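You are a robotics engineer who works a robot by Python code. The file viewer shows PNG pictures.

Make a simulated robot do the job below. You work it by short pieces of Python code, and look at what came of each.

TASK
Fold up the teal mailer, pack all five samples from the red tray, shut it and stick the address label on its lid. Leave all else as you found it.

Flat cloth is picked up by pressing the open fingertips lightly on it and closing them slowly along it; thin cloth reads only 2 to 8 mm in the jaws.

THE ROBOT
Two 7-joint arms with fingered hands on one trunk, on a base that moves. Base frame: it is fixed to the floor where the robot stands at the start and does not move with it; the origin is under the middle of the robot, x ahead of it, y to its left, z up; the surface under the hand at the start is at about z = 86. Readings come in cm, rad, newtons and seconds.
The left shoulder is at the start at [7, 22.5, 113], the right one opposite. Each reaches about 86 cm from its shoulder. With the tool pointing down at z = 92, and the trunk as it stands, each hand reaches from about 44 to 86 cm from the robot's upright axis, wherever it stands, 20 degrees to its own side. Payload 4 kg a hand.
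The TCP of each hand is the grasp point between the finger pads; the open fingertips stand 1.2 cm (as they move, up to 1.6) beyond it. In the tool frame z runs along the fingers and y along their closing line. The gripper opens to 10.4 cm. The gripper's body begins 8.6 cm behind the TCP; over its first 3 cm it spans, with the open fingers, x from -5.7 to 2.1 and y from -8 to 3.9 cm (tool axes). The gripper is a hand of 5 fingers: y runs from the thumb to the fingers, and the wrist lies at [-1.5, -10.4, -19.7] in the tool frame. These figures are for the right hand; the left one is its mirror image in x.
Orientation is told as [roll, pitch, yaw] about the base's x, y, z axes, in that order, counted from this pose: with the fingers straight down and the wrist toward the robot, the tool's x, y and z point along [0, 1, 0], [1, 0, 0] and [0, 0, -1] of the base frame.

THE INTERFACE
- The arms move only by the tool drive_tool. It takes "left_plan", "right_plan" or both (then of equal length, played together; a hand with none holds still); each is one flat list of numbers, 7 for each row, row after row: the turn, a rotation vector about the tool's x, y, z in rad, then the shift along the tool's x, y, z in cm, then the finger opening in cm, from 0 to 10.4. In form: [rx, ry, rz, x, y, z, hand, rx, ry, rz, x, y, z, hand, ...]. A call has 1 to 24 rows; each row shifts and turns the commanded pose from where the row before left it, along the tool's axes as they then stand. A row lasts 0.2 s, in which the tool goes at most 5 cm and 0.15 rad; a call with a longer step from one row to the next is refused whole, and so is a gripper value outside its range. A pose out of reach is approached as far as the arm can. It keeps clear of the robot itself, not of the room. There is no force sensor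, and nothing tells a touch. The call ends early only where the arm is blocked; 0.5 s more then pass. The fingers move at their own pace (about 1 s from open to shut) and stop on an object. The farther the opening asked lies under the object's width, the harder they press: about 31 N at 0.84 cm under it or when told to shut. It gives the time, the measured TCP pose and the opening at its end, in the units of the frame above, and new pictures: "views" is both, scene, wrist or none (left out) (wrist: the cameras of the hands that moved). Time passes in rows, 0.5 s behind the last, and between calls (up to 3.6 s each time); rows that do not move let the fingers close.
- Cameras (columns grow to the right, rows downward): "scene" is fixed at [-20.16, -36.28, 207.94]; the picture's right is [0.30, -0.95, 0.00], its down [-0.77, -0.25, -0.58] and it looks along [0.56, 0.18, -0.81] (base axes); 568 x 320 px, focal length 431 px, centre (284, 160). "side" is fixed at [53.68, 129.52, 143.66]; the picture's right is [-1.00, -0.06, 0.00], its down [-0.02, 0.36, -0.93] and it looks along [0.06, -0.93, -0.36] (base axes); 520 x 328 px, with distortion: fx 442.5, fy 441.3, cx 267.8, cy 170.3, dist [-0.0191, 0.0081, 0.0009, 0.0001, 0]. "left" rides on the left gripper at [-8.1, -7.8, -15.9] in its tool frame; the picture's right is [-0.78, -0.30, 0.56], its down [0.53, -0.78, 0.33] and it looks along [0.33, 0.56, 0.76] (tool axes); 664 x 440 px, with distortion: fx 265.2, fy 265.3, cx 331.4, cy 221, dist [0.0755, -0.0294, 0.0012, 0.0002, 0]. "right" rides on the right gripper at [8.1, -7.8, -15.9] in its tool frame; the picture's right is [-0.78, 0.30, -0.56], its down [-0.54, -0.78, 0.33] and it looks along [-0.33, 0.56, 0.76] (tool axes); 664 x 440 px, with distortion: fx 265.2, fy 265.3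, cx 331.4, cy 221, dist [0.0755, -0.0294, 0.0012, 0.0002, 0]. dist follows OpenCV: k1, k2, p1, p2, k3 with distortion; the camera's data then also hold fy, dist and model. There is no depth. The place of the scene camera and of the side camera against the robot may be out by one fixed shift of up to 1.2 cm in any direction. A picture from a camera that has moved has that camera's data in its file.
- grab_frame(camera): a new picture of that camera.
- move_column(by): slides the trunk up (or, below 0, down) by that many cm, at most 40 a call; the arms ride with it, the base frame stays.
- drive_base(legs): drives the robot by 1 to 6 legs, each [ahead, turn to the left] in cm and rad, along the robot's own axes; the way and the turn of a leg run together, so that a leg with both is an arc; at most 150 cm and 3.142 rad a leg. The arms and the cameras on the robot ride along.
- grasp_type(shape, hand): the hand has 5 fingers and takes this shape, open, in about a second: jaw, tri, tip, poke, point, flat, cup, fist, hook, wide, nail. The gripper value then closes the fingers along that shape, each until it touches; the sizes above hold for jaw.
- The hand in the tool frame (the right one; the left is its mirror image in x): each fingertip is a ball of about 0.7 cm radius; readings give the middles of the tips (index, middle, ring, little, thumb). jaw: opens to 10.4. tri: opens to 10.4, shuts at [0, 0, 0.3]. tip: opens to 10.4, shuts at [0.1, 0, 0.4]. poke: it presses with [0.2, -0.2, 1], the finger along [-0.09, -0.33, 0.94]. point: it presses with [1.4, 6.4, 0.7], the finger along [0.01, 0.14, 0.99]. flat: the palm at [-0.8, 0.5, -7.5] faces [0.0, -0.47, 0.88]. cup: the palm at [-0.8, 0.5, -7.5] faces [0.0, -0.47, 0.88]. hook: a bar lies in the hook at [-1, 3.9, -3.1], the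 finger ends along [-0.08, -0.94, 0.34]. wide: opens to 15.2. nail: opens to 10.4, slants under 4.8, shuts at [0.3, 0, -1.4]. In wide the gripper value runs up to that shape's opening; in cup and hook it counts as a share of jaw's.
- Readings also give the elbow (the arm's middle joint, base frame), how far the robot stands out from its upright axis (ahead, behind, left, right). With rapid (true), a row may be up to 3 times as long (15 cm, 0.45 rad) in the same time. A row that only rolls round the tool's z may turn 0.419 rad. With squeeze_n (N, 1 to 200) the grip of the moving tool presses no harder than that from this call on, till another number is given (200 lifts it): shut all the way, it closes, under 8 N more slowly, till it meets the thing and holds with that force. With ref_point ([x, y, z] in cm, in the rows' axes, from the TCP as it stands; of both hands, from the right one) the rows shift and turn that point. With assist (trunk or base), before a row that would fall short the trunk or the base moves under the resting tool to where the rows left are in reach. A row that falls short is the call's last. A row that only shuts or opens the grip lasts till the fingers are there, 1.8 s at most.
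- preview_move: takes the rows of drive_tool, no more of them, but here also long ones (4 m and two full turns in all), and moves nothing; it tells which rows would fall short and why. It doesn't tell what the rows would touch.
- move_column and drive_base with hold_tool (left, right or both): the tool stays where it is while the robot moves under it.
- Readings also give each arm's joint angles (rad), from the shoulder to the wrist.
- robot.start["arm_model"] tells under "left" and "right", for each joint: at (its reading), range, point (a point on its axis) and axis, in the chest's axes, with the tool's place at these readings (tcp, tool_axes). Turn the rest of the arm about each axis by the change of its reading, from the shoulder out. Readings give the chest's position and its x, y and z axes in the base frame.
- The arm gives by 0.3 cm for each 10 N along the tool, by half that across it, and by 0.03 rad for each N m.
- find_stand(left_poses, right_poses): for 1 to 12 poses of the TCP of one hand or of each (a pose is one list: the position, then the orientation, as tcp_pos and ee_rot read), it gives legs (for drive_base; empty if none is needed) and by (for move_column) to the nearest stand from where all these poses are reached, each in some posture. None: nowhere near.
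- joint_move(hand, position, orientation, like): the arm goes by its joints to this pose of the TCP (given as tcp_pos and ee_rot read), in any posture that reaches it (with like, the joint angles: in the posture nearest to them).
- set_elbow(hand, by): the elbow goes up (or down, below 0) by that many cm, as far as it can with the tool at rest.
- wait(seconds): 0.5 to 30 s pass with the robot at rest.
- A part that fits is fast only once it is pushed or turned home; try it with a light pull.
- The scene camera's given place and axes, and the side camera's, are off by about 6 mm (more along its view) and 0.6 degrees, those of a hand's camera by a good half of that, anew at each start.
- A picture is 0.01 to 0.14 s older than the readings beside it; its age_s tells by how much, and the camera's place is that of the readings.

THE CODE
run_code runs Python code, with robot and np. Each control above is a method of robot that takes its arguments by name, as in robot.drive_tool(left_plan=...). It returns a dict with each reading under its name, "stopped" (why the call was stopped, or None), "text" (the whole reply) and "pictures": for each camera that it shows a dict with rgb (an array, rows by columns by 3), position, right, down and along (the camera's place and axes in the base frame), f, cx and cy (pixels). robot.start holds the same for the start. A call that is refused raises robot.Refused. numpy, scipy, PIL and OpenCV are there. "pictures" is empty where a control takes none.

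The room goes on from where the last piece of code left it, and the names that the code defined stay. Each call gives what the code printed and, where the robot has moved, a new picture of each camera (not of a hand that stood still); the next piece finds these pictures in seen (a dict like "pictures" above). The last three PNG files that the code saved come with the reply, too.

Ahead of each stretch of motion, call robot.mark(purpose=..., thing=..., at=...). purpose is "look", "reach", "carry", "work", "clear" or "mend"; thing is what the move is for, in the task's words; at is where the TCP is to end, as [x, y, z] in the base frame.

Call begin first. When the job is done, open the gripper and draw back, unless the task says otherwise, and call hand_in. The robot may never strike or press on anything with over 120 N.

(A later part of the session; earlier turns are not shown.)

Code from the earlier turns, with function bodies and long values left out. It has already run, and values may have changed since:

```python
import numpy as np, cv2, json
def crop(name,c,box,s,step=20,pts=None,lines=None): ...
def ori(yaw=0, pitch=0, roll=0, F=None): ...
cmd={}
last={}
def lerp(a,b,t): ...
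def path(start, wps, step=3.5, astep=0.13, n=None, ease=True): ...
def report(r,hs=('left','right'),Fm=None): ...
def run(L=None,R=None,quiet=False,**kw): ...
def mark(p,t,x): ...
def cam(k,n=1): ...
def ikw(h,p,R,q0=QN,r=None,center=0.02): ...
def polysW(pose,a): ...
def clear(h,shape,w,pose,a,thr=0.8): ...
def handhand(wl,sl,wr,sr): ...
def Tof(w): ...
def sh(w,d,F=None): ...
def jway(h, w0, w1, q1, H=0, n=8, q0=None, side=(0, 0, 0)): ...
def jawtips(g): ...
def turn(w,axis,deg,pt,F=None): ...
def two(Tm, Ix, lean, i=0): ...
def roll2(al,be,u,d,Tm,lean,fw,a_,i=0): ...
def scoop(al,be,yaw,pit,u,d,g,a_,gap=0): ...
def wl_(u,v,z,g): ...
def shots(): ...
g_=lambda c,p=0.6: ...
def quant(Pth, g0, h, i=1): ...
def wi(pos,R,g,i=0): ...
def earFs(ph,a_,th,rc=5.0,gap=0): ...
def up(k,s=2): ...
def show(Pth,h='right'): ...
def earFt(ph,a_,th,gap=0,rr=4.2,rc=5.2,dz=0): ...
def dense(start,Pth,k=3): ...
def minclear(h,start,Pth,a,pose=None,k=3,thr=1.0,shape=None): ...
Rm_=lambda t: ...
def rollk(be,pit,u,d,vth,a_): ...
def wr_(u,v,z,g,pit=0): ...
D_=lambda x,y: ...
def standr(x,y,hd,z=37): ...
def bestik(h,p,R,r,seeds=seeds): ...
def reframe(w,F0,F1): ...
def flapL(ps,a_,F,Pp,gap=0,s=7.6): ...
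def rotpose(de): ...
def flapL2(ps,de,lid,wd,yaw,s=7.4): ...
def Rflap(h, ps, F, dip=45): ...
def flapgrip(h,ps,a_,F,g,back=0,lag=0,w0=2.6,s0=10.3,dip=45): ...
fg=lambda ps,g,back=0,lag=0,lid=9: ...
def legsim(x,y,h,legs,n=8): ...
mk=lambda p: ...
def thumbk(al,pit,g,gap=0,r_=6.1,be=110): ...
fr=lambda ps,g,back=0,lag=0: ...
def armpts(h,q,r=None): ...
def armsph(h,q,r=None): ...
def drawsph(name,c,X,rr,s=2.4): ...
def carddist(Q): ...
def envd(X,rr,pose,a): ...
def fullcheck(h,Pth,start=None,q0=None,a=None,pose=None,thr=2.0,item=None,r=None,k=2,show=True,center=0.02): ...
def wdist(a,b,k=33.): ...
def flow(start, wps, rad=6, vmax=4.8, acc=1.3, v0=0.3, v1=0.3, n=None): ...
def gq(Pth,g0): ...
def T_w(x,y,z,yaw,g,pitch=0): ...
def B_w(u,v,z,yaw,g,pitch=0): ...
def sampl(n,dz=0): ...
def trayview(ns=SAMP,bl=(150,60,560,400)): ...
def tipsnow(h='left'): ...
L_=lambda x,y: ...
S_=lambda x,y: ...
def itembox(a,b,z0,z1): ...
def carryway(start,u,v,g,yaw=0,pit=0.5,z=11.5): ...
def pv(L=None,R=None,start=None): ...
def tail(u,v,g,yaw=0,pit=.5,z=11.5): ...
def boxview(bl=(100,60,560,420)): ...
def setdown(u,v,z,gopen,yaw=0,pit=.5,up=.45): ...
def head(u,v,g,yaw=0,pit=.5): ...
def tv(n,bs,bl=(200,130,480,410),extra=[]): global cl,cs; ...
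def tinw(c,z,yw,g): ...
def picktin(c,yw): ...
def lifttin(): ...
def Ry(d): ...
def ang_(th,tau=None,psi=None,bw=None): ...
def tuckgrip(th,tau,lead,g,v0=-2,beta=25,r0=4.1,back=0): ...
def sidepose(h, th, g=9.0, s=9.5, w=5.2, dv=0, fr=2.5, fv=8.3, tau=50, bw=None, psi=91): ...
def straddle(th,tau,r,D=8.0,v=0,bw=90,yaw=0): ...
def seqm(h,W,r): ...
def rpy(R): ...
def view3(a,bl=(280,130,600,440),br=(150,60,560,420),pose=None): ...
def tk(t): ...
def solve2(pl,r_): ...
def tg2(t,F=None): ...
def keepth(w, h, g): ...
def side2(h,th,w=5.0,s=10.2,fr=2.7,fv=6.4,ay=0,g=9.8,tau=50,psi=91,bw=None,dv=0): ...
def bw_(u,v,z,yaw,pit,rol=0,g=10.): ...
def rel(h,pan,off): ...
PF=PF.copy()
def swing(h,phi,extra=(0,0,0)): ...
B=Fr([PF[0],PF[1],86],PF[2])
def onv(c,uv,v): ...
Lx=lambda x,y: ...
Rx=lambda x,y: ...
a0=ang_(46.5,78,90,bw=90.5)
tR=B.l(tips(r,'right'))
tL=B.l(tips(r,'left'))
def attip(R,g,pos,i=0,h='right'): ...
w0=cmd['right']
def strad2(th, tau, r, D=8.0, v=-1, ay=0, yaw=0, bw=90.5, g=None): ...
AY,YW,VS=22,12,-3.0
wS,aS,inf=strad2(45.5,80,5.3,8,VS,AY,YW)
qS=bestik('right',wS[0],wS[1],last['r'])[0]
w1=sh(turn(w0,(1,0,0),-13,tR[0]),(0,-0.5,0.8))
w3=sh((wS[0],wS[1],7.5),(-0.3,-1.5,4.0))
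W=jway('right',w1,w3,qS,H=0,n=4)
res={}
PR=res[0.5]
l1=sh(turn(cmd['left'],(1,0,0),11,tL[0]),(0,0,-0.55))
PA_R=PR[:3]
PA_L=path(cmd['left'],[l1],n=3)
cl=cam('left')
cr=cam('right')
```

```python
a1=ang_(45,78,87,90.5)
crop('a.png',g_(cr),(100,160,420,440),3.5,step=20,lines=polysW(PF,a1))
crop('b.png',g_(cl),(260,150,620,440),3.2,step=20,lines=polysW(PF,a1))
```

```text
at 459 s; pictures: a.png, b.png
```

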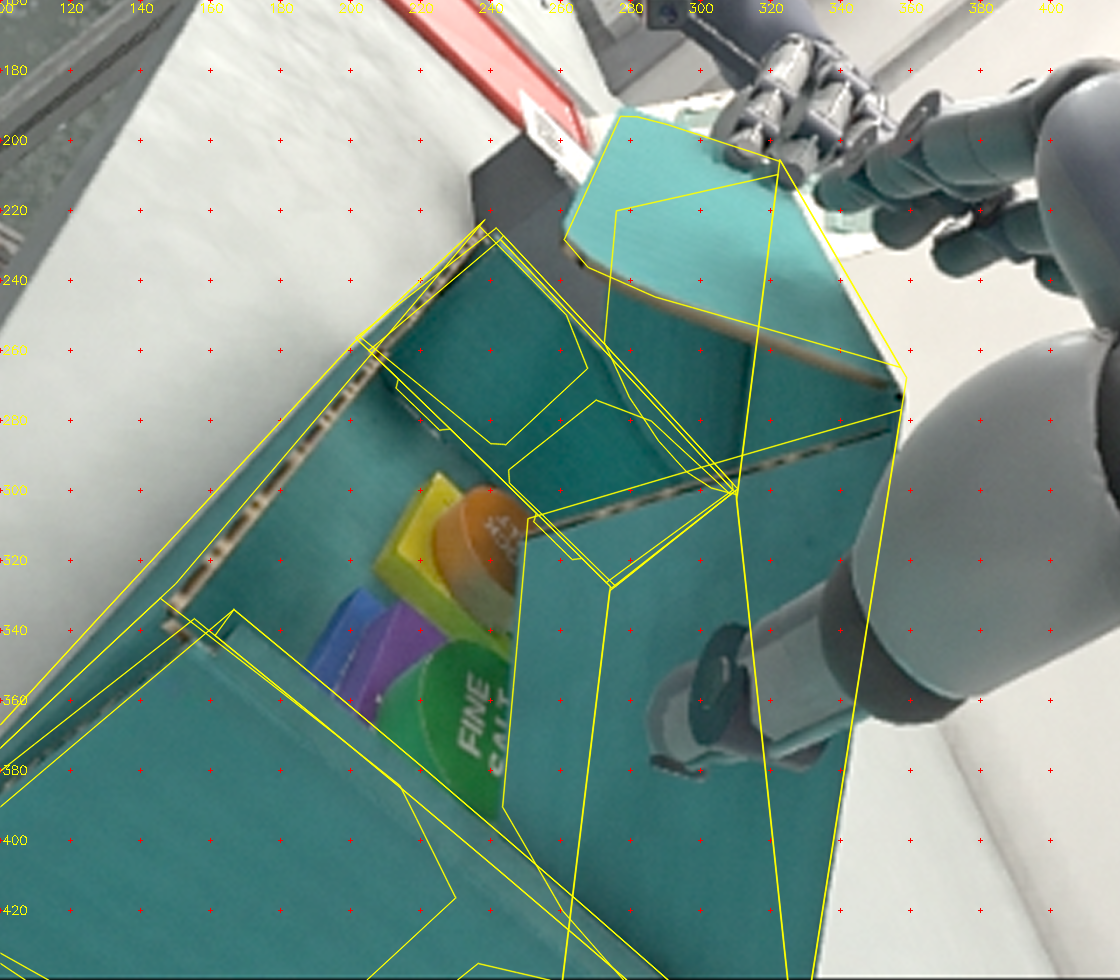

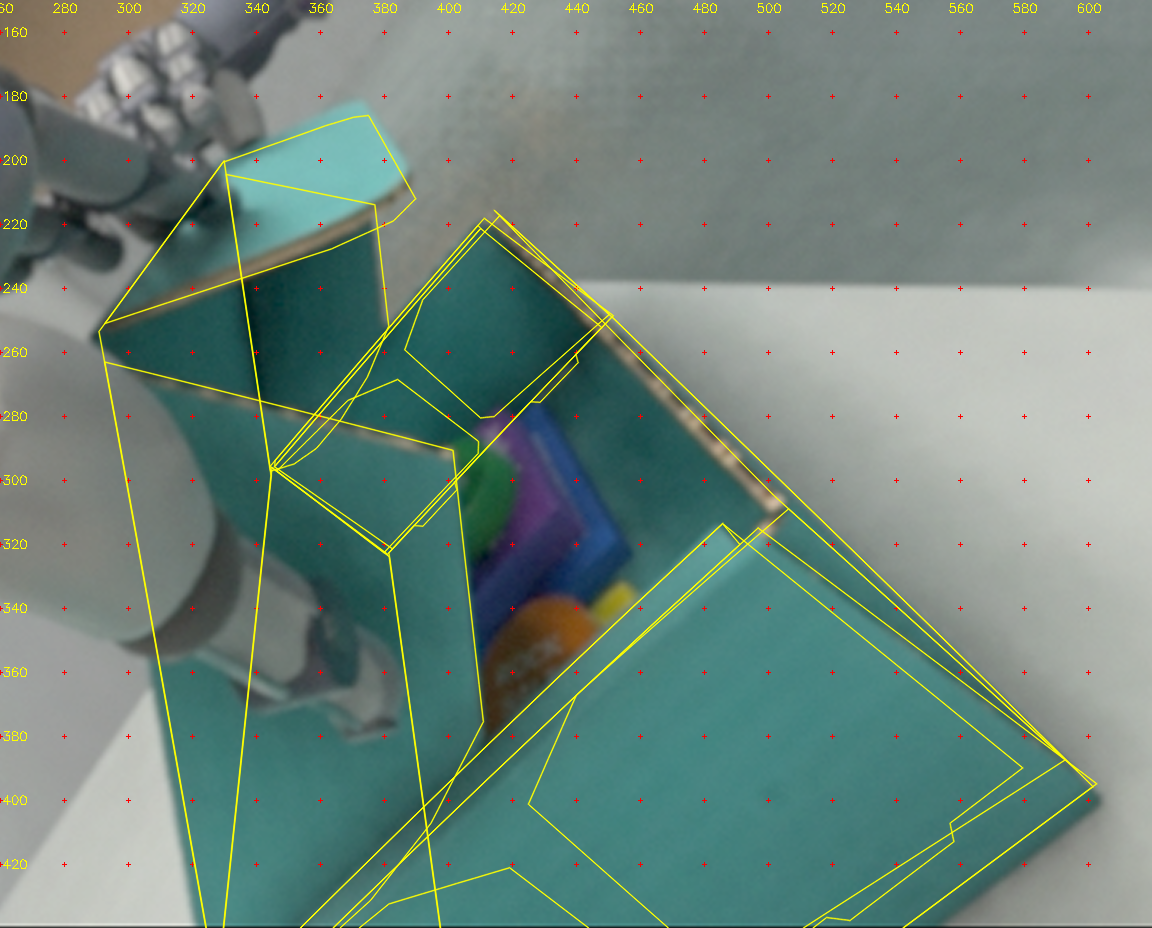

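```python
def backstop(pit=-20,rol=0,g=8.5,vc=-2.0,zc=4.4,u=9.25):
    J=jawtips(g)*[-1,1,1]; best=None
    for d in np.linspace(-20,20,161):
        R=ori(-90+d,pit,rol); e=abs((R@(J[0]-J[4]))[0])
        if best is None or e<best[0]: best=(e,R,d)
    R=best[1]; c=R@(J[0]+J[4])/2; p=np.array([u,vc,zc])-c
    return (B.w(p),B.R@R,g),(p+J@R.T).round(1),best[2]
aH=ang_(44,78,87,90.5)
wS,aS,inf=strad2(44,78,5.3,8,VS,AY,YW); wE,aE,infE=strad2(20,101,4.2,8,VS,AY,YW)
for pit in (-15,-25):
  for rol in (-15,0,15):
    wB,tp,d=backstop(pit,rol); q,e,m,el=ikw('left',wB[0],wB[1],q0=np.array(last['r']['left_joint angles']))
    print(pit,rol,d,tp[[0,1,4]].tolist(),'cam',B.l(wB[0]+wB[1]@[-8.1,-7.8,-15.9]).round(0),clear('left','jaw',wB,PF,aH,1.5),handhand(wB,'jaw',wS,'jaw'),handhand(wB,'jaw',wE,'jaw'),q.round(1),round(m,2),round(e,2),B.l(el).round(0))
```

```text
-15 -15 3.5 [[9.2, -6.8, 5.7], [10.9, -6.8, 5.3], [9.3, 2.8, 3.1]] cam [ 5. 10. 19.] {'bw': 'th 0.3', 'lid': 'idx 0.7'} palm/ring 9.5 idxP/lit 9.1 [ 1.1 -0.1 -1.2  0.3 -1.1  1.3  1.7] 0.26 4.41 [-17.  22.  31.]
-15 0 3.5 [[9.2, -6.8, 5.6], [10.9, -6.8, 5.6], [9.3, 2.8, 3.2]] cam [ 1.  9. 18.] {'bw': 'th -0.5', 'lid': 'th -0.5', 'tuck': 'cam 1.3', 'dL': 'cam 0.5'} palm/ring 7.4 palm/ring 7.3 [ 1.1 -0.1 -1.3  0.5 -1.1  1.   1.6] 0.34 0.0 [-17.  25.  31.]
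-15 15 3.25 [[9.2, -6.9, 5.6], [10.9, -6.7, 6.0], [9.3, 2.9, 3.2]] cam [-3.  8. 16.] {'bw': 'th -0.9', 'lid': 'thB -1.3', 'tuck': 'cam -0.4', 'dL': 'cam -0.0'} palm/ring 5.7 palm/ring 5.2 [ 1.   0.1 -1.4  1.  -1.3  0.6  1.8] 0.54 0.0 [-19.  31.  29.]
-25 -15 3.75 [[9.2, -6.5, 6.5], [10.9, -6.6, 6.1], [9.3, 2.5, 2.3]] cam [ 5. 12. 17.] {'bw': 'th 0.3', 'lid': 'idx 0.5'} palm/ring 9.7 idx/lit 9.0 [ 1.  -0.1 -1.2  0.3 -1.   1.3  1.6] 0.3 4.92 [-18.  23.  30.]
-25 0 3.75 [[9.2, -6.6, 6.5], [10.9, -6.5, 6.4], [9.3, 2.6, 2.3]] cam [ 1. 11. 16.] {'bw': 'thB -0.9', 'lid': 'cam -1.5', 'dL': 'cam -1.5'} palm/ring 7.7 palm/mid 7.6 [ 1.  -0.1 -1.2  0.4 -0.9  1.   1.4] 0.34 0.0 [-18.  24.  30.]
-25 15 3.5 [[9.3, -6.6, 6.4], [10.9, -6.3, 6.8], [9.2, 2.6, 2.4]] cam [-3. 10. 13.] {'bw': 'th -0.9', 'lid': 'thB -1.4', 'tuck': 'cam 1.4', 'dL': 'cam -1.7'} palm/ring 6.1 palm/mid 5.5 [ 0.9  0.2 -1.2  0.9 -1.1  0.7  1.5] 0.56 0.0 [-21.  31.  26.]
at 459 s; pictures: none, as the robot has not moved
```

```python
ql=np.array(last['r']['left_joint angles'])
for vc in (1,4):
 for pit in (-8,0,8):
  for rol in (-8,-3,3):
    wB,tp,d=backstop(pit,rol,10,vc,5.4,9.3); q,e,m,el=ikw('left',wB[0],wB[1],q0=ql)
    print(vc,pit,rol,d,tp[[0,4]].tolist(),'cam',B.l(wB[0]+wB[1]@[-8.1,-7.8,-15.9]).round(0),clear('left','jaw',wB,PF,aH,1.5),handhand(wB,'jaw',wS,'jaw'),q.round(1),round(m,2),round(e,2))
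```

```text
1 -8 -8 3.0 [[9.3, -4.7, 6.2], [9.3, 6.7, 4.6]] cam [ 3. 11. 21.] {'bw': 'th 0.3', 'lid': 'th 0.3'} palm/ring 8.8 [ 1.2 -0.1 -1.3  0.3 -1.2  1.2  1.7] 0.26 0.83
1 -8 -3 3.0 [[9.3, -4.7, 6.2], [9.3, 6.7, 4.6]] cam [ 2. 11. 21.] {'bw': 'th 0.1', 'lid': 'th 0.1'} palm/ring 8.1 [ 1.1 -0.1 -1.4  0.5 -1.1  1.1  1.8] 0.35 0.0
1 -8 3 3.0 [[9.3, -4.7, 6.1], [9.3, 6.7, 4.7]] cam [ 0. 10. 20.] {'bw': 'th -0.3', 'lid': 'th -0.3', 'tuck': 'cam 1.2', 'dL': 'cam 1.0'} palm/ring 7.3 [ 1.1  0.1 -1.4  0.8 -1.2  0.9  1.8] 0.46 0.0
1 0 -8 3.0 [[9.3, -4.8, 5.4], [9.3, 6.8, 5.4]] cam [ 3.  8. 23.] {'bw': 'th 0.3', 'lid': 'th 0.3'} cam/idx 8.4 [ 1.2 -0.3 -1.3  0.1 -1.2  1.3  1.7] 0.04 0.72
1 0 -3 3.0 [[9.3, -4.8, 5.4], [9.3, 6.8, 5.4]] cam [ 2.  8. 22.] {'bw': 'th 0.1', 'lid': 'th 0.2'} cam/idx 7.8 [ 1.2 -0.1 -1.4  0.5 -1.3  1.1  1.9] 0.3 0.0
1 0 3 3.0 [[9.3, -4.8, 5.3], [9.3, 6.8, 5.5]] cam [ 0.  8. 21.] {'bw': 'th -0.1', 'lid': 'th -0.1'} palm/ring 7.1 [ 1.2  0.  -1.4  0.7 -1.4  1.   2. ] 0.42 0.0
1 8 -8 3.0 [[9.3, -4.7, 4.6], [9.3, 6.7, 6.2]] cam [ 4.  6. 23.] {'bw': 'th 0.3', 'lid': 'th 0.4'} cam/idx 6.2 [ 1.2 -0.4 -1.4  0.  -1.3  1.3  1.8] 0.0 1.17
1 8 -3 3.0 [[9.3, -4.7, 4.6], [9.3, 6.7, 6.2]] cam [ 2.  6. 23.] {'bw': 'th 0.2', 'lid': 'th 0.2'} cam/idx 5.7 [ 1.2 -0.2 -1.5  0.4 -1.4  1.1  2. ] 0.22 0.0
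1 8 3 3.0 [[9.3, -4.7, 4.5], [9.3, 6.7, 6.3]] cam [ 0.  6. 22.] {'bw': 'idx 0.0', 'lid': 'idx 0.0'} cam/idx 5.3 [ 1.2 -0.1 -1.5  0.7 -1.5  1.   2.1] 0.35 0.0
4 -8 -8 3.0 [[9.3, -1.7, 6.2], [9.3, 9.7, 4.6]] cam [ 3. 14. 21.] {'bw': 'th 0.3', 'lid': 'th 0.3', 'dL': 'th 1.1'} palm/idx 9.8 [ 1.2 -0.2 -1.3  0.1 -1.1  1.3  1.6] 0.09 0.13
4 -8 -3 3.0 [[9.3, -1.7, 6.2], [9.3, 9.7, 4.6]] cam [ 2. 14. 21.] {'bw': 'th 0.1', 'lid': 'th 0.1', 'bL': 'th 1.4', 'iL': 'th 1.4', 'dL': 'th 0.9'} palm/idx 9.1 [ 1.1  0.  -1.4  0.6 -1.1  1.1  1.7] 0.43 0.0
4 -8 3 3.0 [[9.3, -1.7, 6.1], [9.3, 9.7, 4.7]] cam [ 0. 13. 20.] {'bw': 'th -0.3', 'lid': 'th -0.3', 'eBL': 'th 1.5', 'bL': 'th 1.2', 'iL': 'th 1.2', 'dL': 'th 0.7'} palm/idx 8.3 [ 1.1  0.1 -1.4  0.8 -1.2  1.   1.8] 0.53 0.0
4 0 -8 3.0 [[9.3, -1.8, 5.4], [9.3, 9.8, 5.4]] cam [ 3. 11. 23.] {'bw': 'th 0.3', 'lid': 'th 0.3', 'dL': 'th 1.4'} palm/mid 9.4 [ 1.2 -0.2 -1.4  0.1 -1.2  1.3  1.7] 0.09 0.06
4 0 -3 3.0 [[9.3, -1.8, 5.4], [9.3, 9.8, 5.4]] cam [ 2. 11. 22.] {'bw': 'th 0.1', 'lid': 'th 0.2', 'dL': 'th 1.3'} palm/mid 8.8 [ 1.2 -0.  -1.4  0.6 -1.3  1.1  1.9] 0.39 0.0
4 0 3 3.0 [[9.3, -1.8, 5.3], [9.3, 9.8, 5.5]] cam [ 0. 11. 21.] {'bw': 'th -0.1', 'lid': 'th -0.1', 'dL': 'th 1.1'} palm/mid 8.0 [ 1.2  0.1 -1.4  0.8 -1.4  1.   2. ] 0.49 0.0
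4 8 -8 3.0 [[9.3, -1.7, 4.6], [9.3, 9.7, 6.2]] cam [ 4.  9. 23.] {'bw': 'th 0.3', 'lid': 'th 0.4'} cam/idx 9.0 [ 1.2 -0.2 -1.4  0.2 -1.4  1.3  1.8] 0.17 0.35
4 8 -3 3.0 [[9.3, -1.7, 4.6], [9.3, 9.7, 6.2]] cam [ 2.  9. 23.] {'bw': 'th 0.2', 'lid': 'th 0.2'} cam/idx 8.6 [ 1.2 -0.1 -1.5  0.5 -1.4  1.1  2. ] 0.33 0.0
4 8 3 3.0 [[9.3, -1.7, 4.5], [9.3, 9.7, 6.3]] cam [ 0.  9. 22.] {'bw': 'idx 0.0', 'lid': 'idx 0.0', 'dL': 'th 1.5'} palm/mid 7.9 [ 1.2  0.  -1.5  0.8 -1.5  1.   2.1] 0.43 0.0
at 459 s; pictures: none, as the robot has not moved
```

```python
VS=-1.7
wS,aS,inf=strad2(44,78,5.2,8,VS,AY,YW); print(B.l(wS[0]).round(2),inf)
Rs=[lerp(lerp(w1,w3,t),W[i],0.5)[1] for i,t in enumerate((.25,.5,.75))]
th_=[(-3.0,-14.4,19.0),(-5.0,-12.0,21.7),(-7,-7.2,22.0)]
WW=[attip(R_,g_v,p_,4) for R_,g_v,p_ in zip(Rs,(9.2,8.2,7.2),th_)]
w3b=sh((wS[0],wS[1],6.5),(0,-0.6,3.0))
PR=gq(flow(cmd['right'],WW+[w3b,wS],rad=5,vmax=4.5,v1=0.15,acc=1.0),cmd['right'][2])
q=fullcheck('right',PR,a=a1,thr=1.5); s_=pv(None,PR); print(s_)
print([(i,round(w[2],1),B.l(w[0]).round(1).tolist(),clear('right','jaw',w,PF,a1,1.0),handhand(cmd['left'],'jaw',w,'jaw')) for i,w in enumerate(PR)])
if s_=='OK':
    mark('reach','mailer lid and its tuck flap',wS[0])
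    r=run(None,PR,squeeze_n=6); report(r,['left'])
    cl=cam('left'); cr=cam('right')
```

```text
[-4.34 -0.97 17.27] (np.float64(5.2), array([0.21, 0.  , 0.14, 1.15]), array([-0.2, -1. , 16.9]))
right rows 17 ikerr 0.00 margin (np.float64(0.13), 11.0) maxdq/row 0.24 q [ 0.72  0.87 -1.07  2.3   0.48 -1.16  1.35] elbow [-21. -50.  29.] {'dR': (1.0, 'th', -0.5), 'lid': (-0.2, 'mid', 16.0), 'tuck': (-0.1, 'th', 16.0)}
OK
[(0, 10.0, [-3.3, -9.9, 17.5], {}, 'ring/mid 9.8'), (1, 10.0, [-3.2, -10.1, 18.5], {}, 'ring/mid 10.1'), (2, np.float64(9.6), [-3.1, -10.4, 19.9], {}, 'ring/idx 11.0'), (3, np.float64(9.6), [-2.9, -10.7, 21.8], {}, 'ring/idx 12.0'), (4, np.float64(9.1), [-2.8, -10.8, 23.3], {}, 'ring/idx 12.8'), (5, np.float64(9.1), [-2.8, -10.4, 24.2], {}, 'ring/idx 13.1'), (6, np.float64(8.4), [-2.8, -9.9, 24.8], {}, 'ring/idx 13.2'), (7, np.float64(8.4), [-2.9, -9.1, 25.1], {}, 'ring/idx 12.8'), (8, np.float64(7.8), [-3.1, -8.1, 24.9], {}, 'ring/idx 11.9'), (9, np.float64(7.8), [-3.3, -6.9, 24.6], {}, 'ring/idx 10.7'), (10, np.float64(7.2), [-3.5, -5.8, 24.0], {}, 'ring/idx 9.5'), (11, np.float64(7.2), [-3.8, -4.6, 23.2], {}, 'ring/idx 8.0'), (12, np.float64(7.2), [-4.0, -3.4, 22.0], {}, 'ring/idx 6.4'), (13, np.float64(7.2), [-4.2, -2.4, 21.0], {}, 'ring/idx 5.3'), (14, np.float64(7.2), [-4.3, -1.6, 19.4], {}, 'ring/idx 4.4'), (15, np.float64(7.2), [-4.3, -1.1, 17.9], {'lid': 'mid 0.5', 'tuck': 'th 0.6'}, 'ring/idx 4.3'), (16, np.float64(6.5), [-4.3, -1.0, 17.3], {'lid': 'mid -0.2', 'tuck': 'th -0.1'}, 'ring/idx 4.3')]
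t 464.0
right tcp(B) [-4.45 -0.94 17.35] err [-0.12  0.03  0.08] rot err [-0. -0.  0.] w 6.95 q [ 1.44  0.91 -1.9   2.3   0.39 -0.95  1.86]
   tips(B) [[-0.66, 0.58, 17.58], [-0.1, -0.87, 17.0], [0.13, -2.49, 16.76], [0.47, -4.44, 17.27], [-8.5, -1.65, 16.69]]
left tcp(B) [-3.36  9.74 15.37] err [-0.03  0.04  0.04] rot err [-0. -0. -0.] w 9.65 q [ 0.7   0.56 -0.9   1.39 -0.86  1.2   1.3 ]
   tips(B) [[-5.33, 5.95, 18.22], [-4.06, 5.35, 19.37], [-2.28, 5.4, 19.98], [-1.04, 6.73, 21.51], [-1.66, 13.55, 11.35]]
at 464 s; pictures: scene, right, left, side
```

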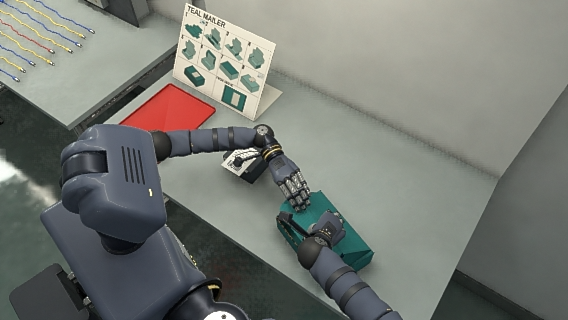

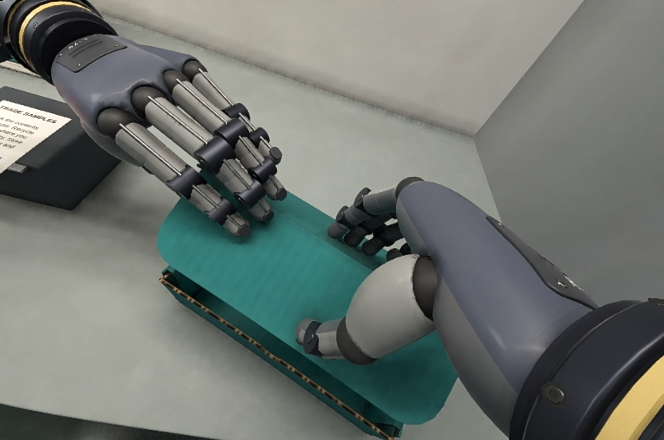

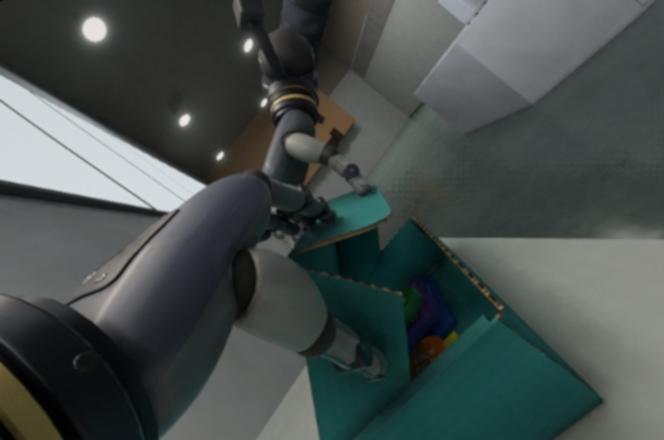

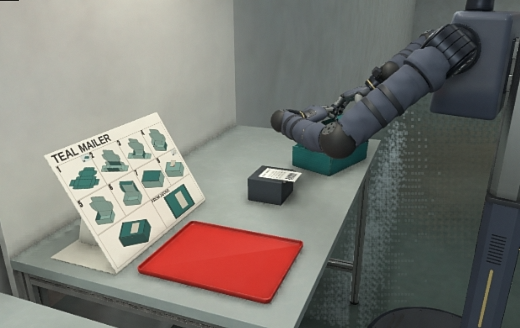

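```python
wB,tp,d=backstop(-4,-2,10,1.8,5.4,9.25); print(tp)
l0=cmd['left']
la=sh(l0,(0.3,1.0,2.0))
lb=lerp(l0,wB,0.55); lb=(B.w([5.0,11.5,17.5]),lb[1],10.)
lc=(B.w([10.2,5.0,10.5]),wB[1],10.)
ld=sh(wB,(0.6,0.3,0.8))
PL=flow(l0,[la,lb,lc,ld,wB],rad=[3,7,4,1],vmax=4.6,v1=0.2)
q=fullcheck('left',PL,a=aH,thr=1.5); print(pv(PL,None))
for i,w in enumerate(PL): print(i,B.l(w[0]).round(1),clear('left','jaw',w,PF,aH,1.2),handhand(w,'jaw',cmd['right'],'jaw'))
ST=[(44,78,5.2),(42.5,81,5.15),(40.5,85,5.1),(38,89,5.0),(35.5,93,4.9),(33,97,4.8),(31,100,4.7),(29,101.5,4.6),(27.5,102,4.5)]
PC=[strad2(a,b,c,8,VS,AY,YW)[0] for a,b,c in ST[1:]+[(24,102,4.35),(21,101,4.2)]]
q=fullcheck('right',PC,a=aH,thr=-9); print(pv(None,PC))
```

```text
[[ 9.2 -3.9  5.8]
 [10.9 -3.9  5.7]
 [12.6 -3.8  6. ]
 [14.2 -3.4  7.7]
 [ 9.3  7.5  5. ]]
left rows 11 ikerr 0.00 margin (np.float64(0.37), 9.0) maxdq/row 0.24 q [ 1.17 -0.03 -1.44  0.57 -1.18  1.05  1.82] elbow [ 8. 11. 33.] {'lid': (-0.0, 'th', 10.0), 'tuck': (0.0, 'mid', -0.5), 'dL': (1.1, 'th', -0.5), 'bw': (-0.0, 'th', 10.0)}
OK
0 [-3.1 10.1 16.1] {'lid': 'mid 0.3', 'tuck': 'mid 0.3'} ring/idx 4.8
1 [-2.1 10.7 17.2] {'lid': 'idx 1.0', 'tuck': 'idx 1.0'} ring/idx 5.3
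2 [-0.3 11.  17.4] {'lid': 'idx 1.2', 'tuck': 'idx 1.2'} mid/idx 4.8
3 [ 2.  11.2 17.4] {} idx/idx 4.7
4 [ 4.2 10.8 16.8] {} idx/idx 4.8
5 [ 6.3  9.6 15.4] {} idx/idx 5.6
6 [ 8.3  7.4 13.1] {} idx/mid 6.6
7 [ 9.8  5.  10.3] {} palm/mid 7.7
8 [10.2  3.1  7.9] {'bw': 'th 0.8', 'lid': 'th 0.8'} palm/mid 7.8
9 [9.9 2.1 6.3] {'bw': 'th 0.4', 'lid': 'th 0.4'} palm/ring 7.8
10 [9.6 1.8 5.7] {'bw': 'th -0.0', 'lid': 'th -0.0'} palm/ring 7.6
right rows 10 ikerr 0.00 margin (np.float64(0.21), 0.5) maxdq/row 0.33 q [ 0.12  0.74 -0.8   2.23 -0.13 -0.83  1.23] elbow [-31. -45.  21.] {}
OK
at 464 s; pictures: scene, side
```

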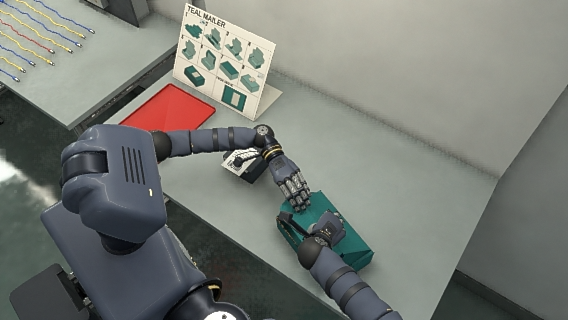

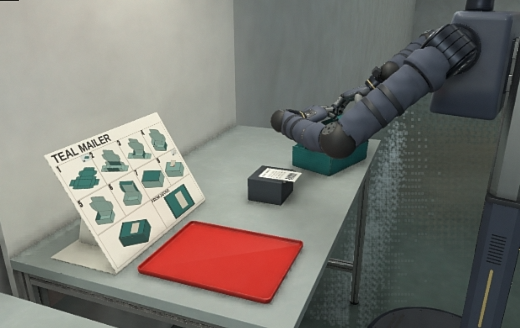

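```python
wB,tp,d=backstop(-4,-2,10,1.8,5.4,9.4)
la=sh(l0,(0.2,1.2,2.8)); lb=(B.w([5.0,11.5,17.8]),lb[1],10.); lc=(B.w([10.4,5.0,10.5]),wB[1],10.); ld=sh(wB,(0.5,0.3,0.8))
PL=flow(l0,[la,lb,lc,ld,wB],rad=[3,7,4,1],vmax=4.6,v1=0.2)
s_=pv(PL,None); print(s_)
if s_=='OK':
    mark('reach','back wall of the mailer',wB[0])
    r=run(PL,None); report(r,['right'])
    cl=cam('left'); cr=cam('right')
    crop('a.png',g_(cr),(120,150,520,440),3,step=20,lines=polysW(PF,aH))
```

```text
OK
t 467.1
left tcp(B) [9.52 2.05 5.85] err [-0.19  0.24  0.14] rot err [ 0. -0. -0.] w 9.59 q [ 1.13 -0.03 -1.32  0.58 -1.31  1.09  1.84]
   tips(B) [[9.22, -3.63, 5.99], [10.81, -3.79, 5.87], [12.67, -3.55, 6.07], [14.14, -3.11, 7.87], [9.23, 7.81, 5.27]]
right tcp(B) [-4.41 -0.95 17.31] err [-0.07  0.03  0.04] rot err [ 0. -0.  0.] w 6.29 q [ 1.44  0.92 -1.9   2.3   0.39 -0.94  1.86]
   tips(B) [[-0.98, 0.46, 17.47], [-0.44, -1.04, 16.91], [0.18, -2.51, 16.67], [-0.16, -4.53, 17.14], [-8.34, -1.56, 16.68]]
at 467 s; pictures: scene, left, side, a.png
```

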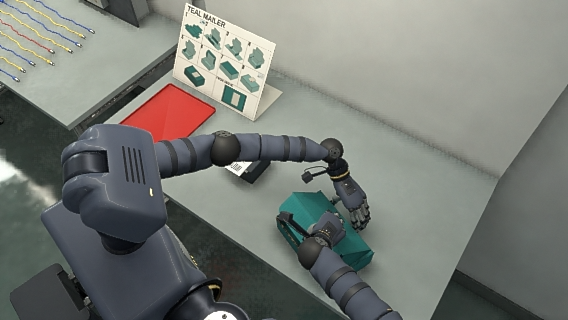

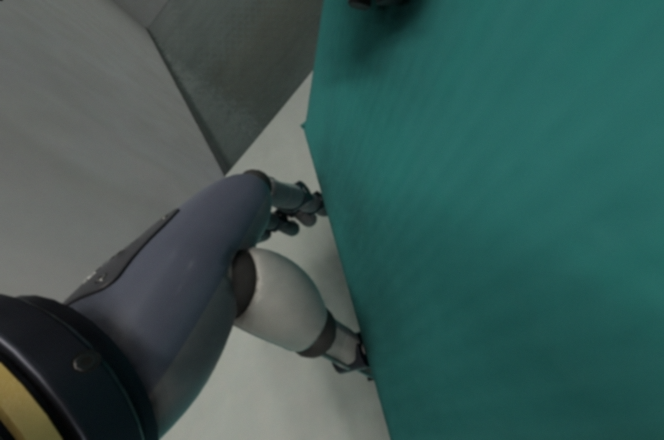

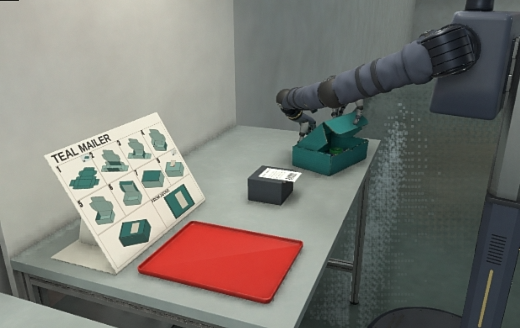

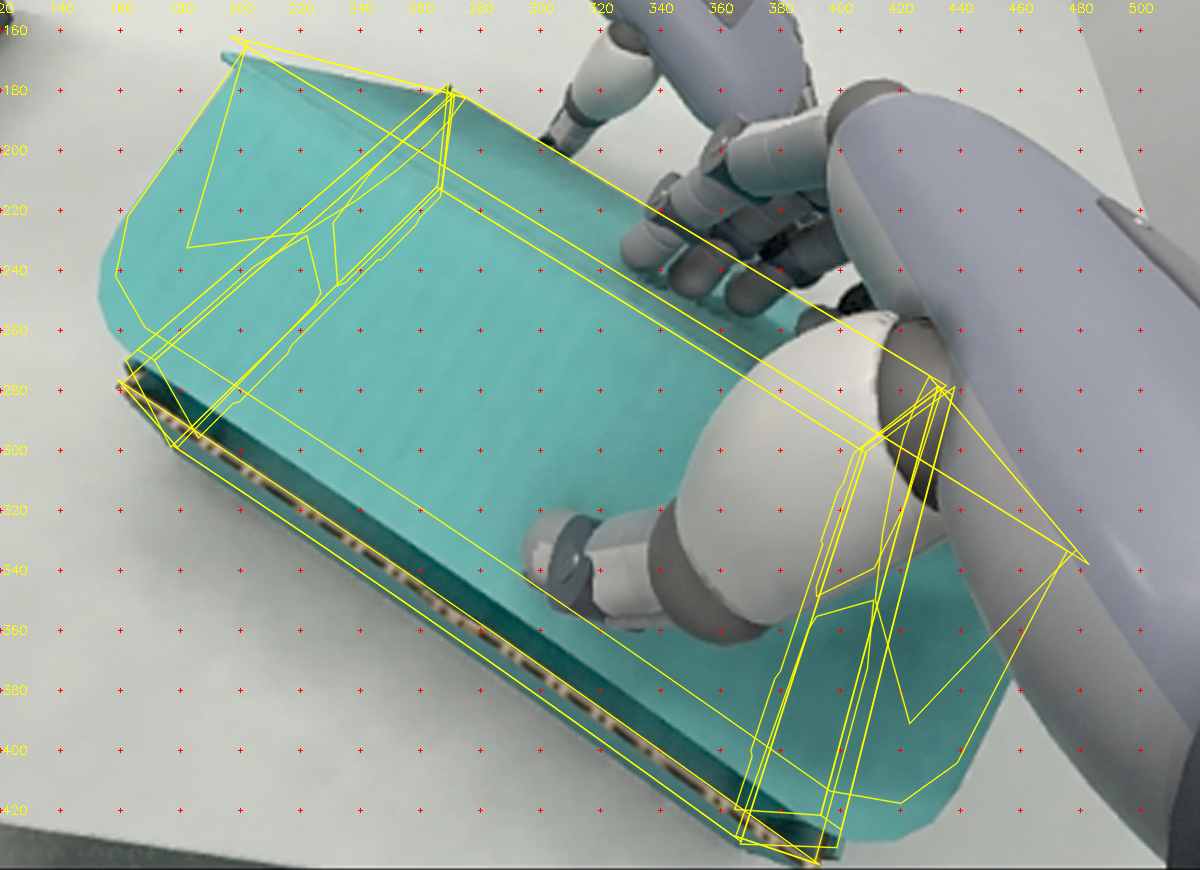

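```python
ST=[(43.2,80,5.2),(41.5,84,5.1),(39,89,5.0),(36,94,4.9),(33,98,4.8),(30.5,101,4.7),(29,102,4.65)]
PC=[strad2(a,b,c,8,VS,AY,YW)[0] for a,b,c in ST]
mark('work','mailer lid: tuck flap into the front wall',PC[-1][0])
r=run(None,PC); report(r,['left'])
cl=cam('left'); cr=cam('right'); aC=ang_(29,102,87,90.5)
crop('a.png',g_(cr),(120,130,520,440),3,step=20,lines=polysW(PF,aC))
cs=cam('side',4); crop('b.png',g_(cs),(280,100,390,185),10,step=10,lines=polysW(PF,aC))
```

```text
t 469.0
right tcp(B) [-4.56 -1.03 12.91] err [-0.08 -0.    0.12] rot err [-0.   -0.    0.01] w 6.5 q [ 1.16  0.91 -1.91  2.26 -0.2  -0.99  2.03]
   tips(B) [[-1.27, 0.37, 13.92], [-0.61, -1.1, 13.43], [0.06, -2.56, 13.27], [-0.35, -4.6, 13.55], [-8.51, -1.68, 11.19]]
left tcp(B) [9.75 2.04 5.97] err [0.04 0.23 0.26] rot err [ 0.   -0.01 -0.  ] w 9.58 q [ 1.14 -0.03 -1.32  0.57 -1.31  1.09  1.83]
   tips(B) [[9.44, -3.64, 6.11], [11.04, -3.8, 5.99], [12.9, -3.56, 6.19], [14.36, -3.13, 8.0], [9.47, 7.8, 5.39]]
at 469 s; pictures: scene, right, side, a.png, b.png
```

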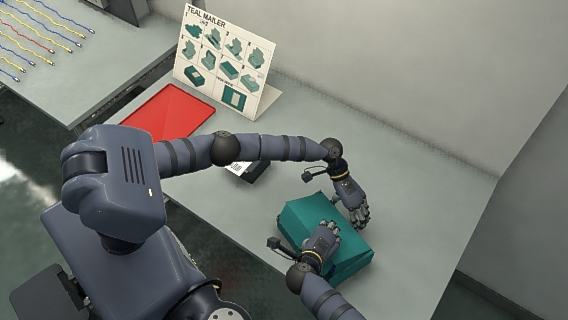

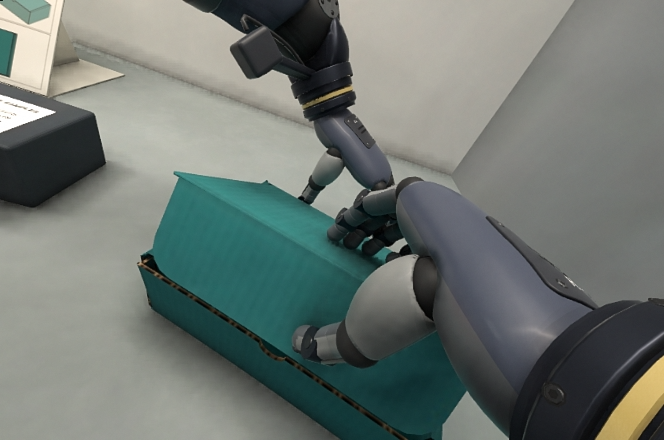

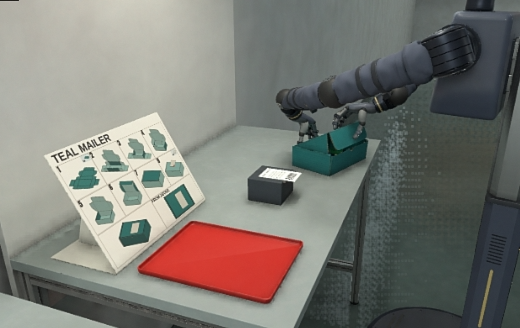

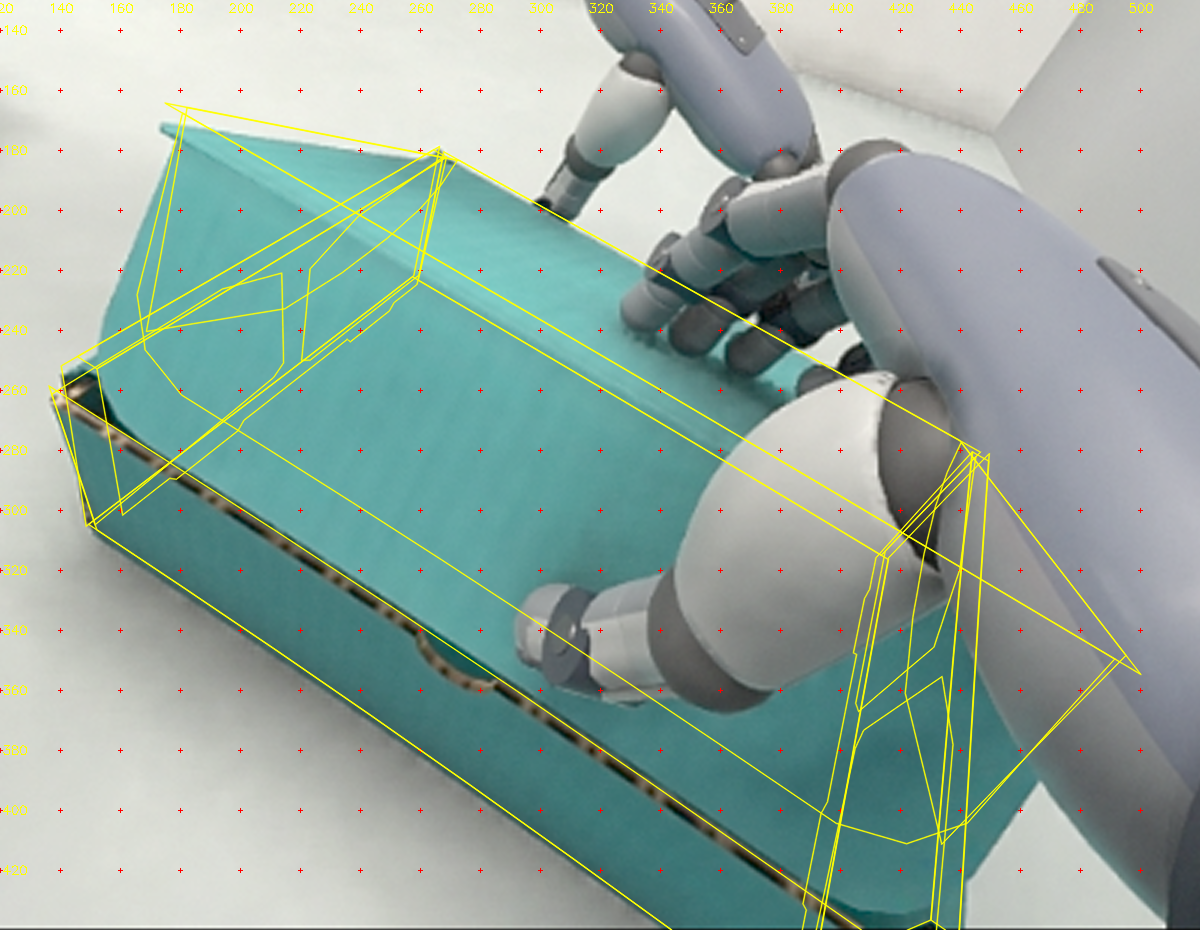

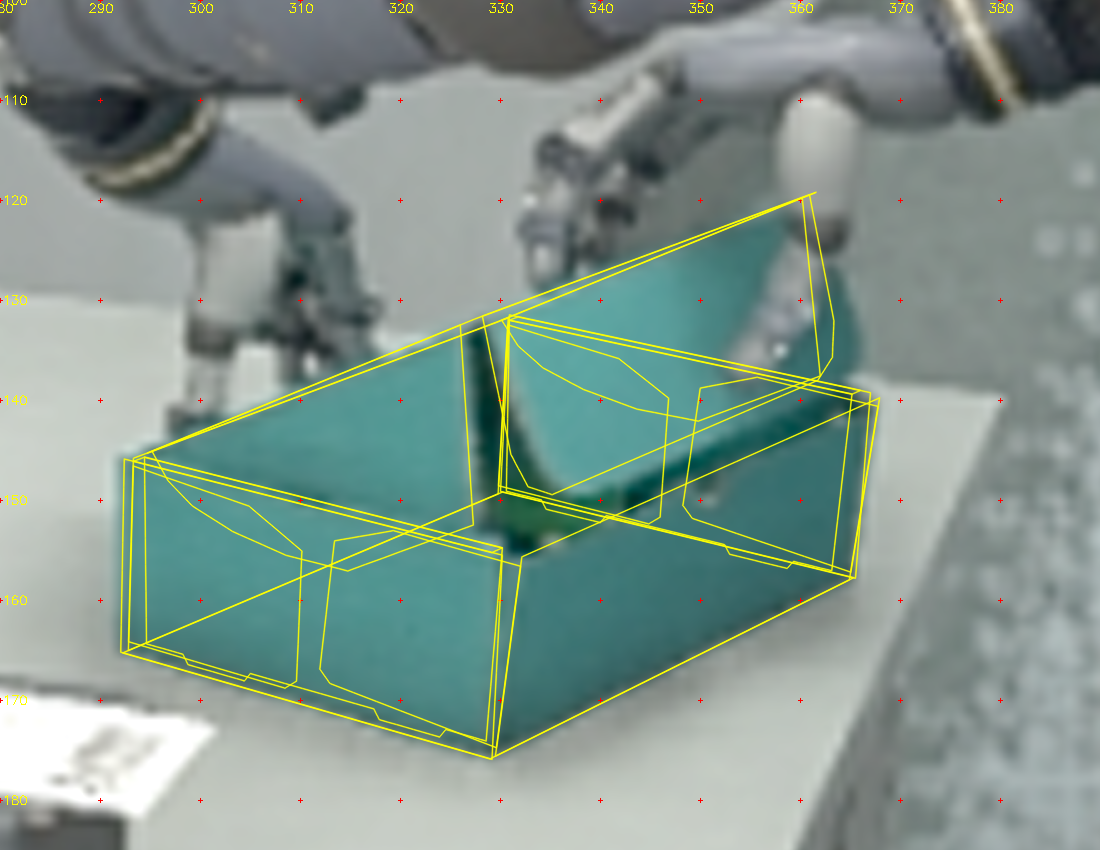

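```python
print('cam',B.l(cr['position']).round(1))
crop('a.png',g_(cr),(130,160,230,310),7,step=10)
crop('b.png',g_(cr),(360,350,480,440),8,step=10)
cc=cam('scene',4); crop('c.png',g_(cc),(265,180,385,300),8,step=10,lines=polysW(PF,aC))
```

```text
cam [-17.9  -2.1  27. ]
at 469 s; pictures: a.png, b.png, c.png
```

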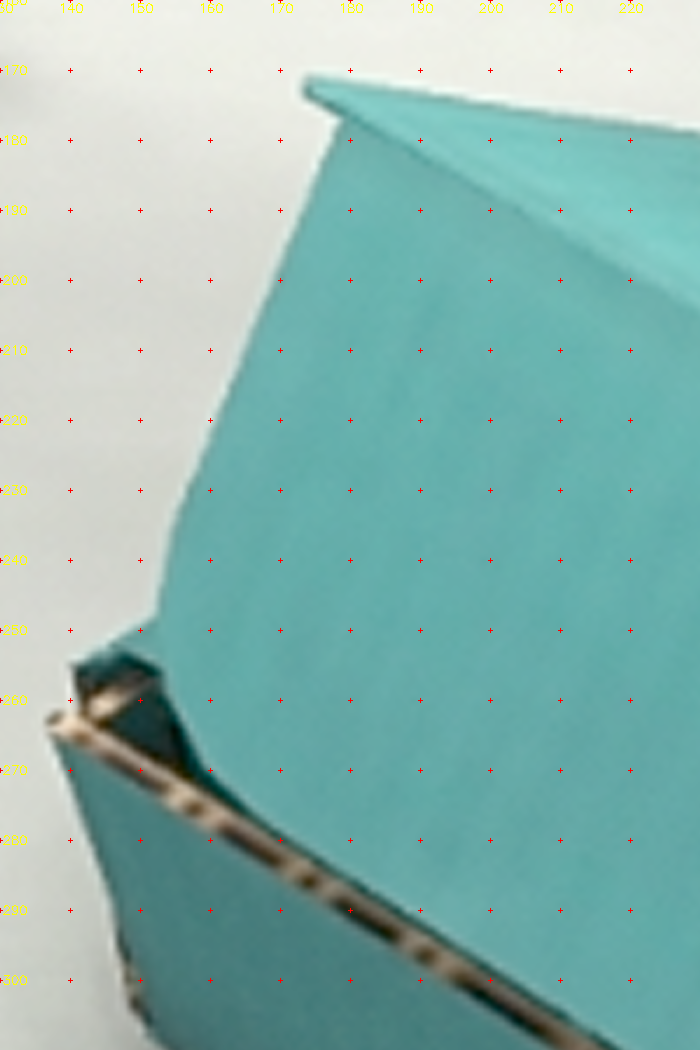

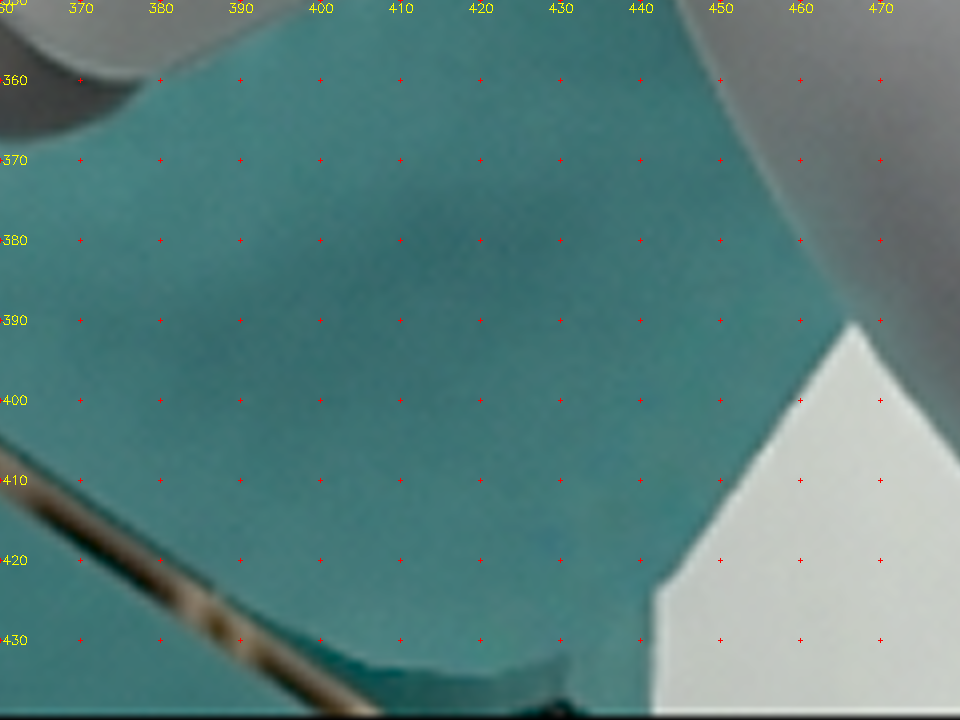

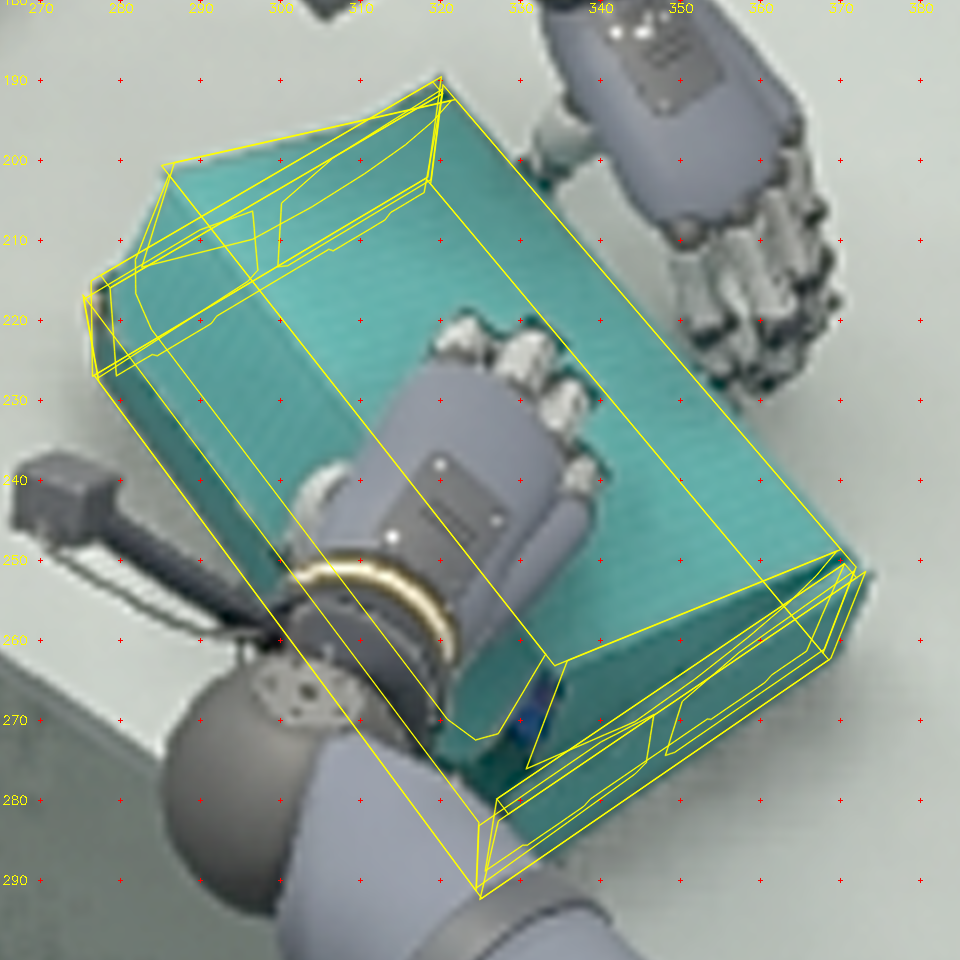

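```python
for dv in (0,-0.2):
    print('lid corner',onv(cr,(173.5,172),11.55+dv),'tuck root',onv(cr,(179,177),11+dv),'edge',onv(cr,(168.5,200),11+dv),onv(cr,(159.8,220),11+dv),onv(cr,(155.5,232),11+dv),'fw top',onv(cr,(137,263),12.3+dv),'side top',onv(cr,(140.3,255),12.77+dv))
    print(' right edge',onv(cr,(466,390.5),-11+dv),onv(cr,(444,422),-11+dv))
    print(' tip',onv(cr,(163,273.5),9.1+dv),onv(cr,(400,431.5),-9.1+dv))
print('side cam: tip left',onv(cs,(336.5,150.3),9.1),'root',onv(cs,(328.5,133),11),'fw',onv(cs,(331.7,155.3),12.3))
```

```text
lid corner [-5.99 11.55 14.82] tuck root [-6.07 11.   14.75] edge [-6.97 11.   13.21] [-7.72 11.   11.81] [-8.11 11.   10.91] fw top [-8.83 12.3   7.16] side top [-8.19 12.77  7.18]
 right edge [ -7.37 -11.    13.14] [ -8.42 -11.    11.05]
 tip [-9.31  9.1   8.94] [-9.7  -9.1   9.87]
lid corner [-6.16 11.35 15.  ] tuck root [-6.25 10.8  14.94] edge [-7.13 10.8  13.42] [-7.88 10.8  12.04] [-8.26 10.8  11.16] fw top [-8.95 12.1   7.43] side top [-8.33 12.57  7.45]
 right edge [ -7.13 -11.2   12.83] [ -8.21 -11.2   10.69]
 tip [-9.46  8.9   9.27] [-9.46 -9.3   9.38]
side cam: tip left [-8.46  9.1   8.74] root [-6.06 11.   14.97] fw [-8.65 12.3   7.78]
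at 469 s; pictures: none, as the robot has not moved
```

```python
def strad3(th,tau,r,dep):
    w,a,_=strad2(th,tau,r,8,VS,AY,YW); t=np.radians(th); return sh(w,np.array([np.cos(t),0,-np.sin(t)])*dep)
PC=[strad3(29,102,4.55,0.3),strad3(28.6,102,4.45,0.7),strad3(28,102,4.35,1.0),strad3(27.5,102,4.3,1.1)]
for w in PC: print(B.l(w[0]+jawtips(6.5)@w[1].T)[[2,4]].round(2).tolist())
r=run(None,PC); report(r,['left'])
cr=cam('right'); 
crop('a.png',g_(cr),(120,150,240,320),6,step=10)
crop('b.png',g_(cr),(240,300,480,440),4.5,step=10)
cs=cam('side',4); crop('c.png',g_(cs),(280,100,390,185),10,step=10)
```

```text
[[0.43, -2.62, 12.94], [-7.86, -1.7, 11.22]]
[[0.8, -2.62, 12.65], [-7.5, -1.7, 11.01]]
[[1.07, -2.62, 12.4], [-7.24, -1.7, 10.8]]
[[1.14, -2.62, 12.27], [-7.17, -1.7, 10.67]]
t 470.3
right tcp(B) [-3.59 -0.99 12.31] err [-0.14  0.02  0.24] rot err [ 0.   -0.01  0.  ] w 6.45 q [ 1.2   0.9  -1.93  2.23 -0.15 -0.95  2.04]
   tips(B) [[-0.27, 0.39, 13.22], [0.41, -0.89, 12.85], [1.04, -2.54, 12.54], [0.62, -4.59, 12.84], [-7.77, -1.6, 10.84]]
left tcp(B) [9.58 1.89 5.89] err [-0.13  0.08  0.18] rot err [ 0. -0. -0.] w 9.51 q [ 1.14 -0.03 -1.32  0.57 -1.31  1.09  1.84]
   tips(B) [[9.19, -3.37, 5.82], [10.87, -3.95, 5.91], [12.73, -3.7, 6.11], [14.2, -3.27, 7.91], [9.29, 7.65, 5.3]]
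at 470 s; pictures: scene, right, side, a.png, b.png, c.png
```

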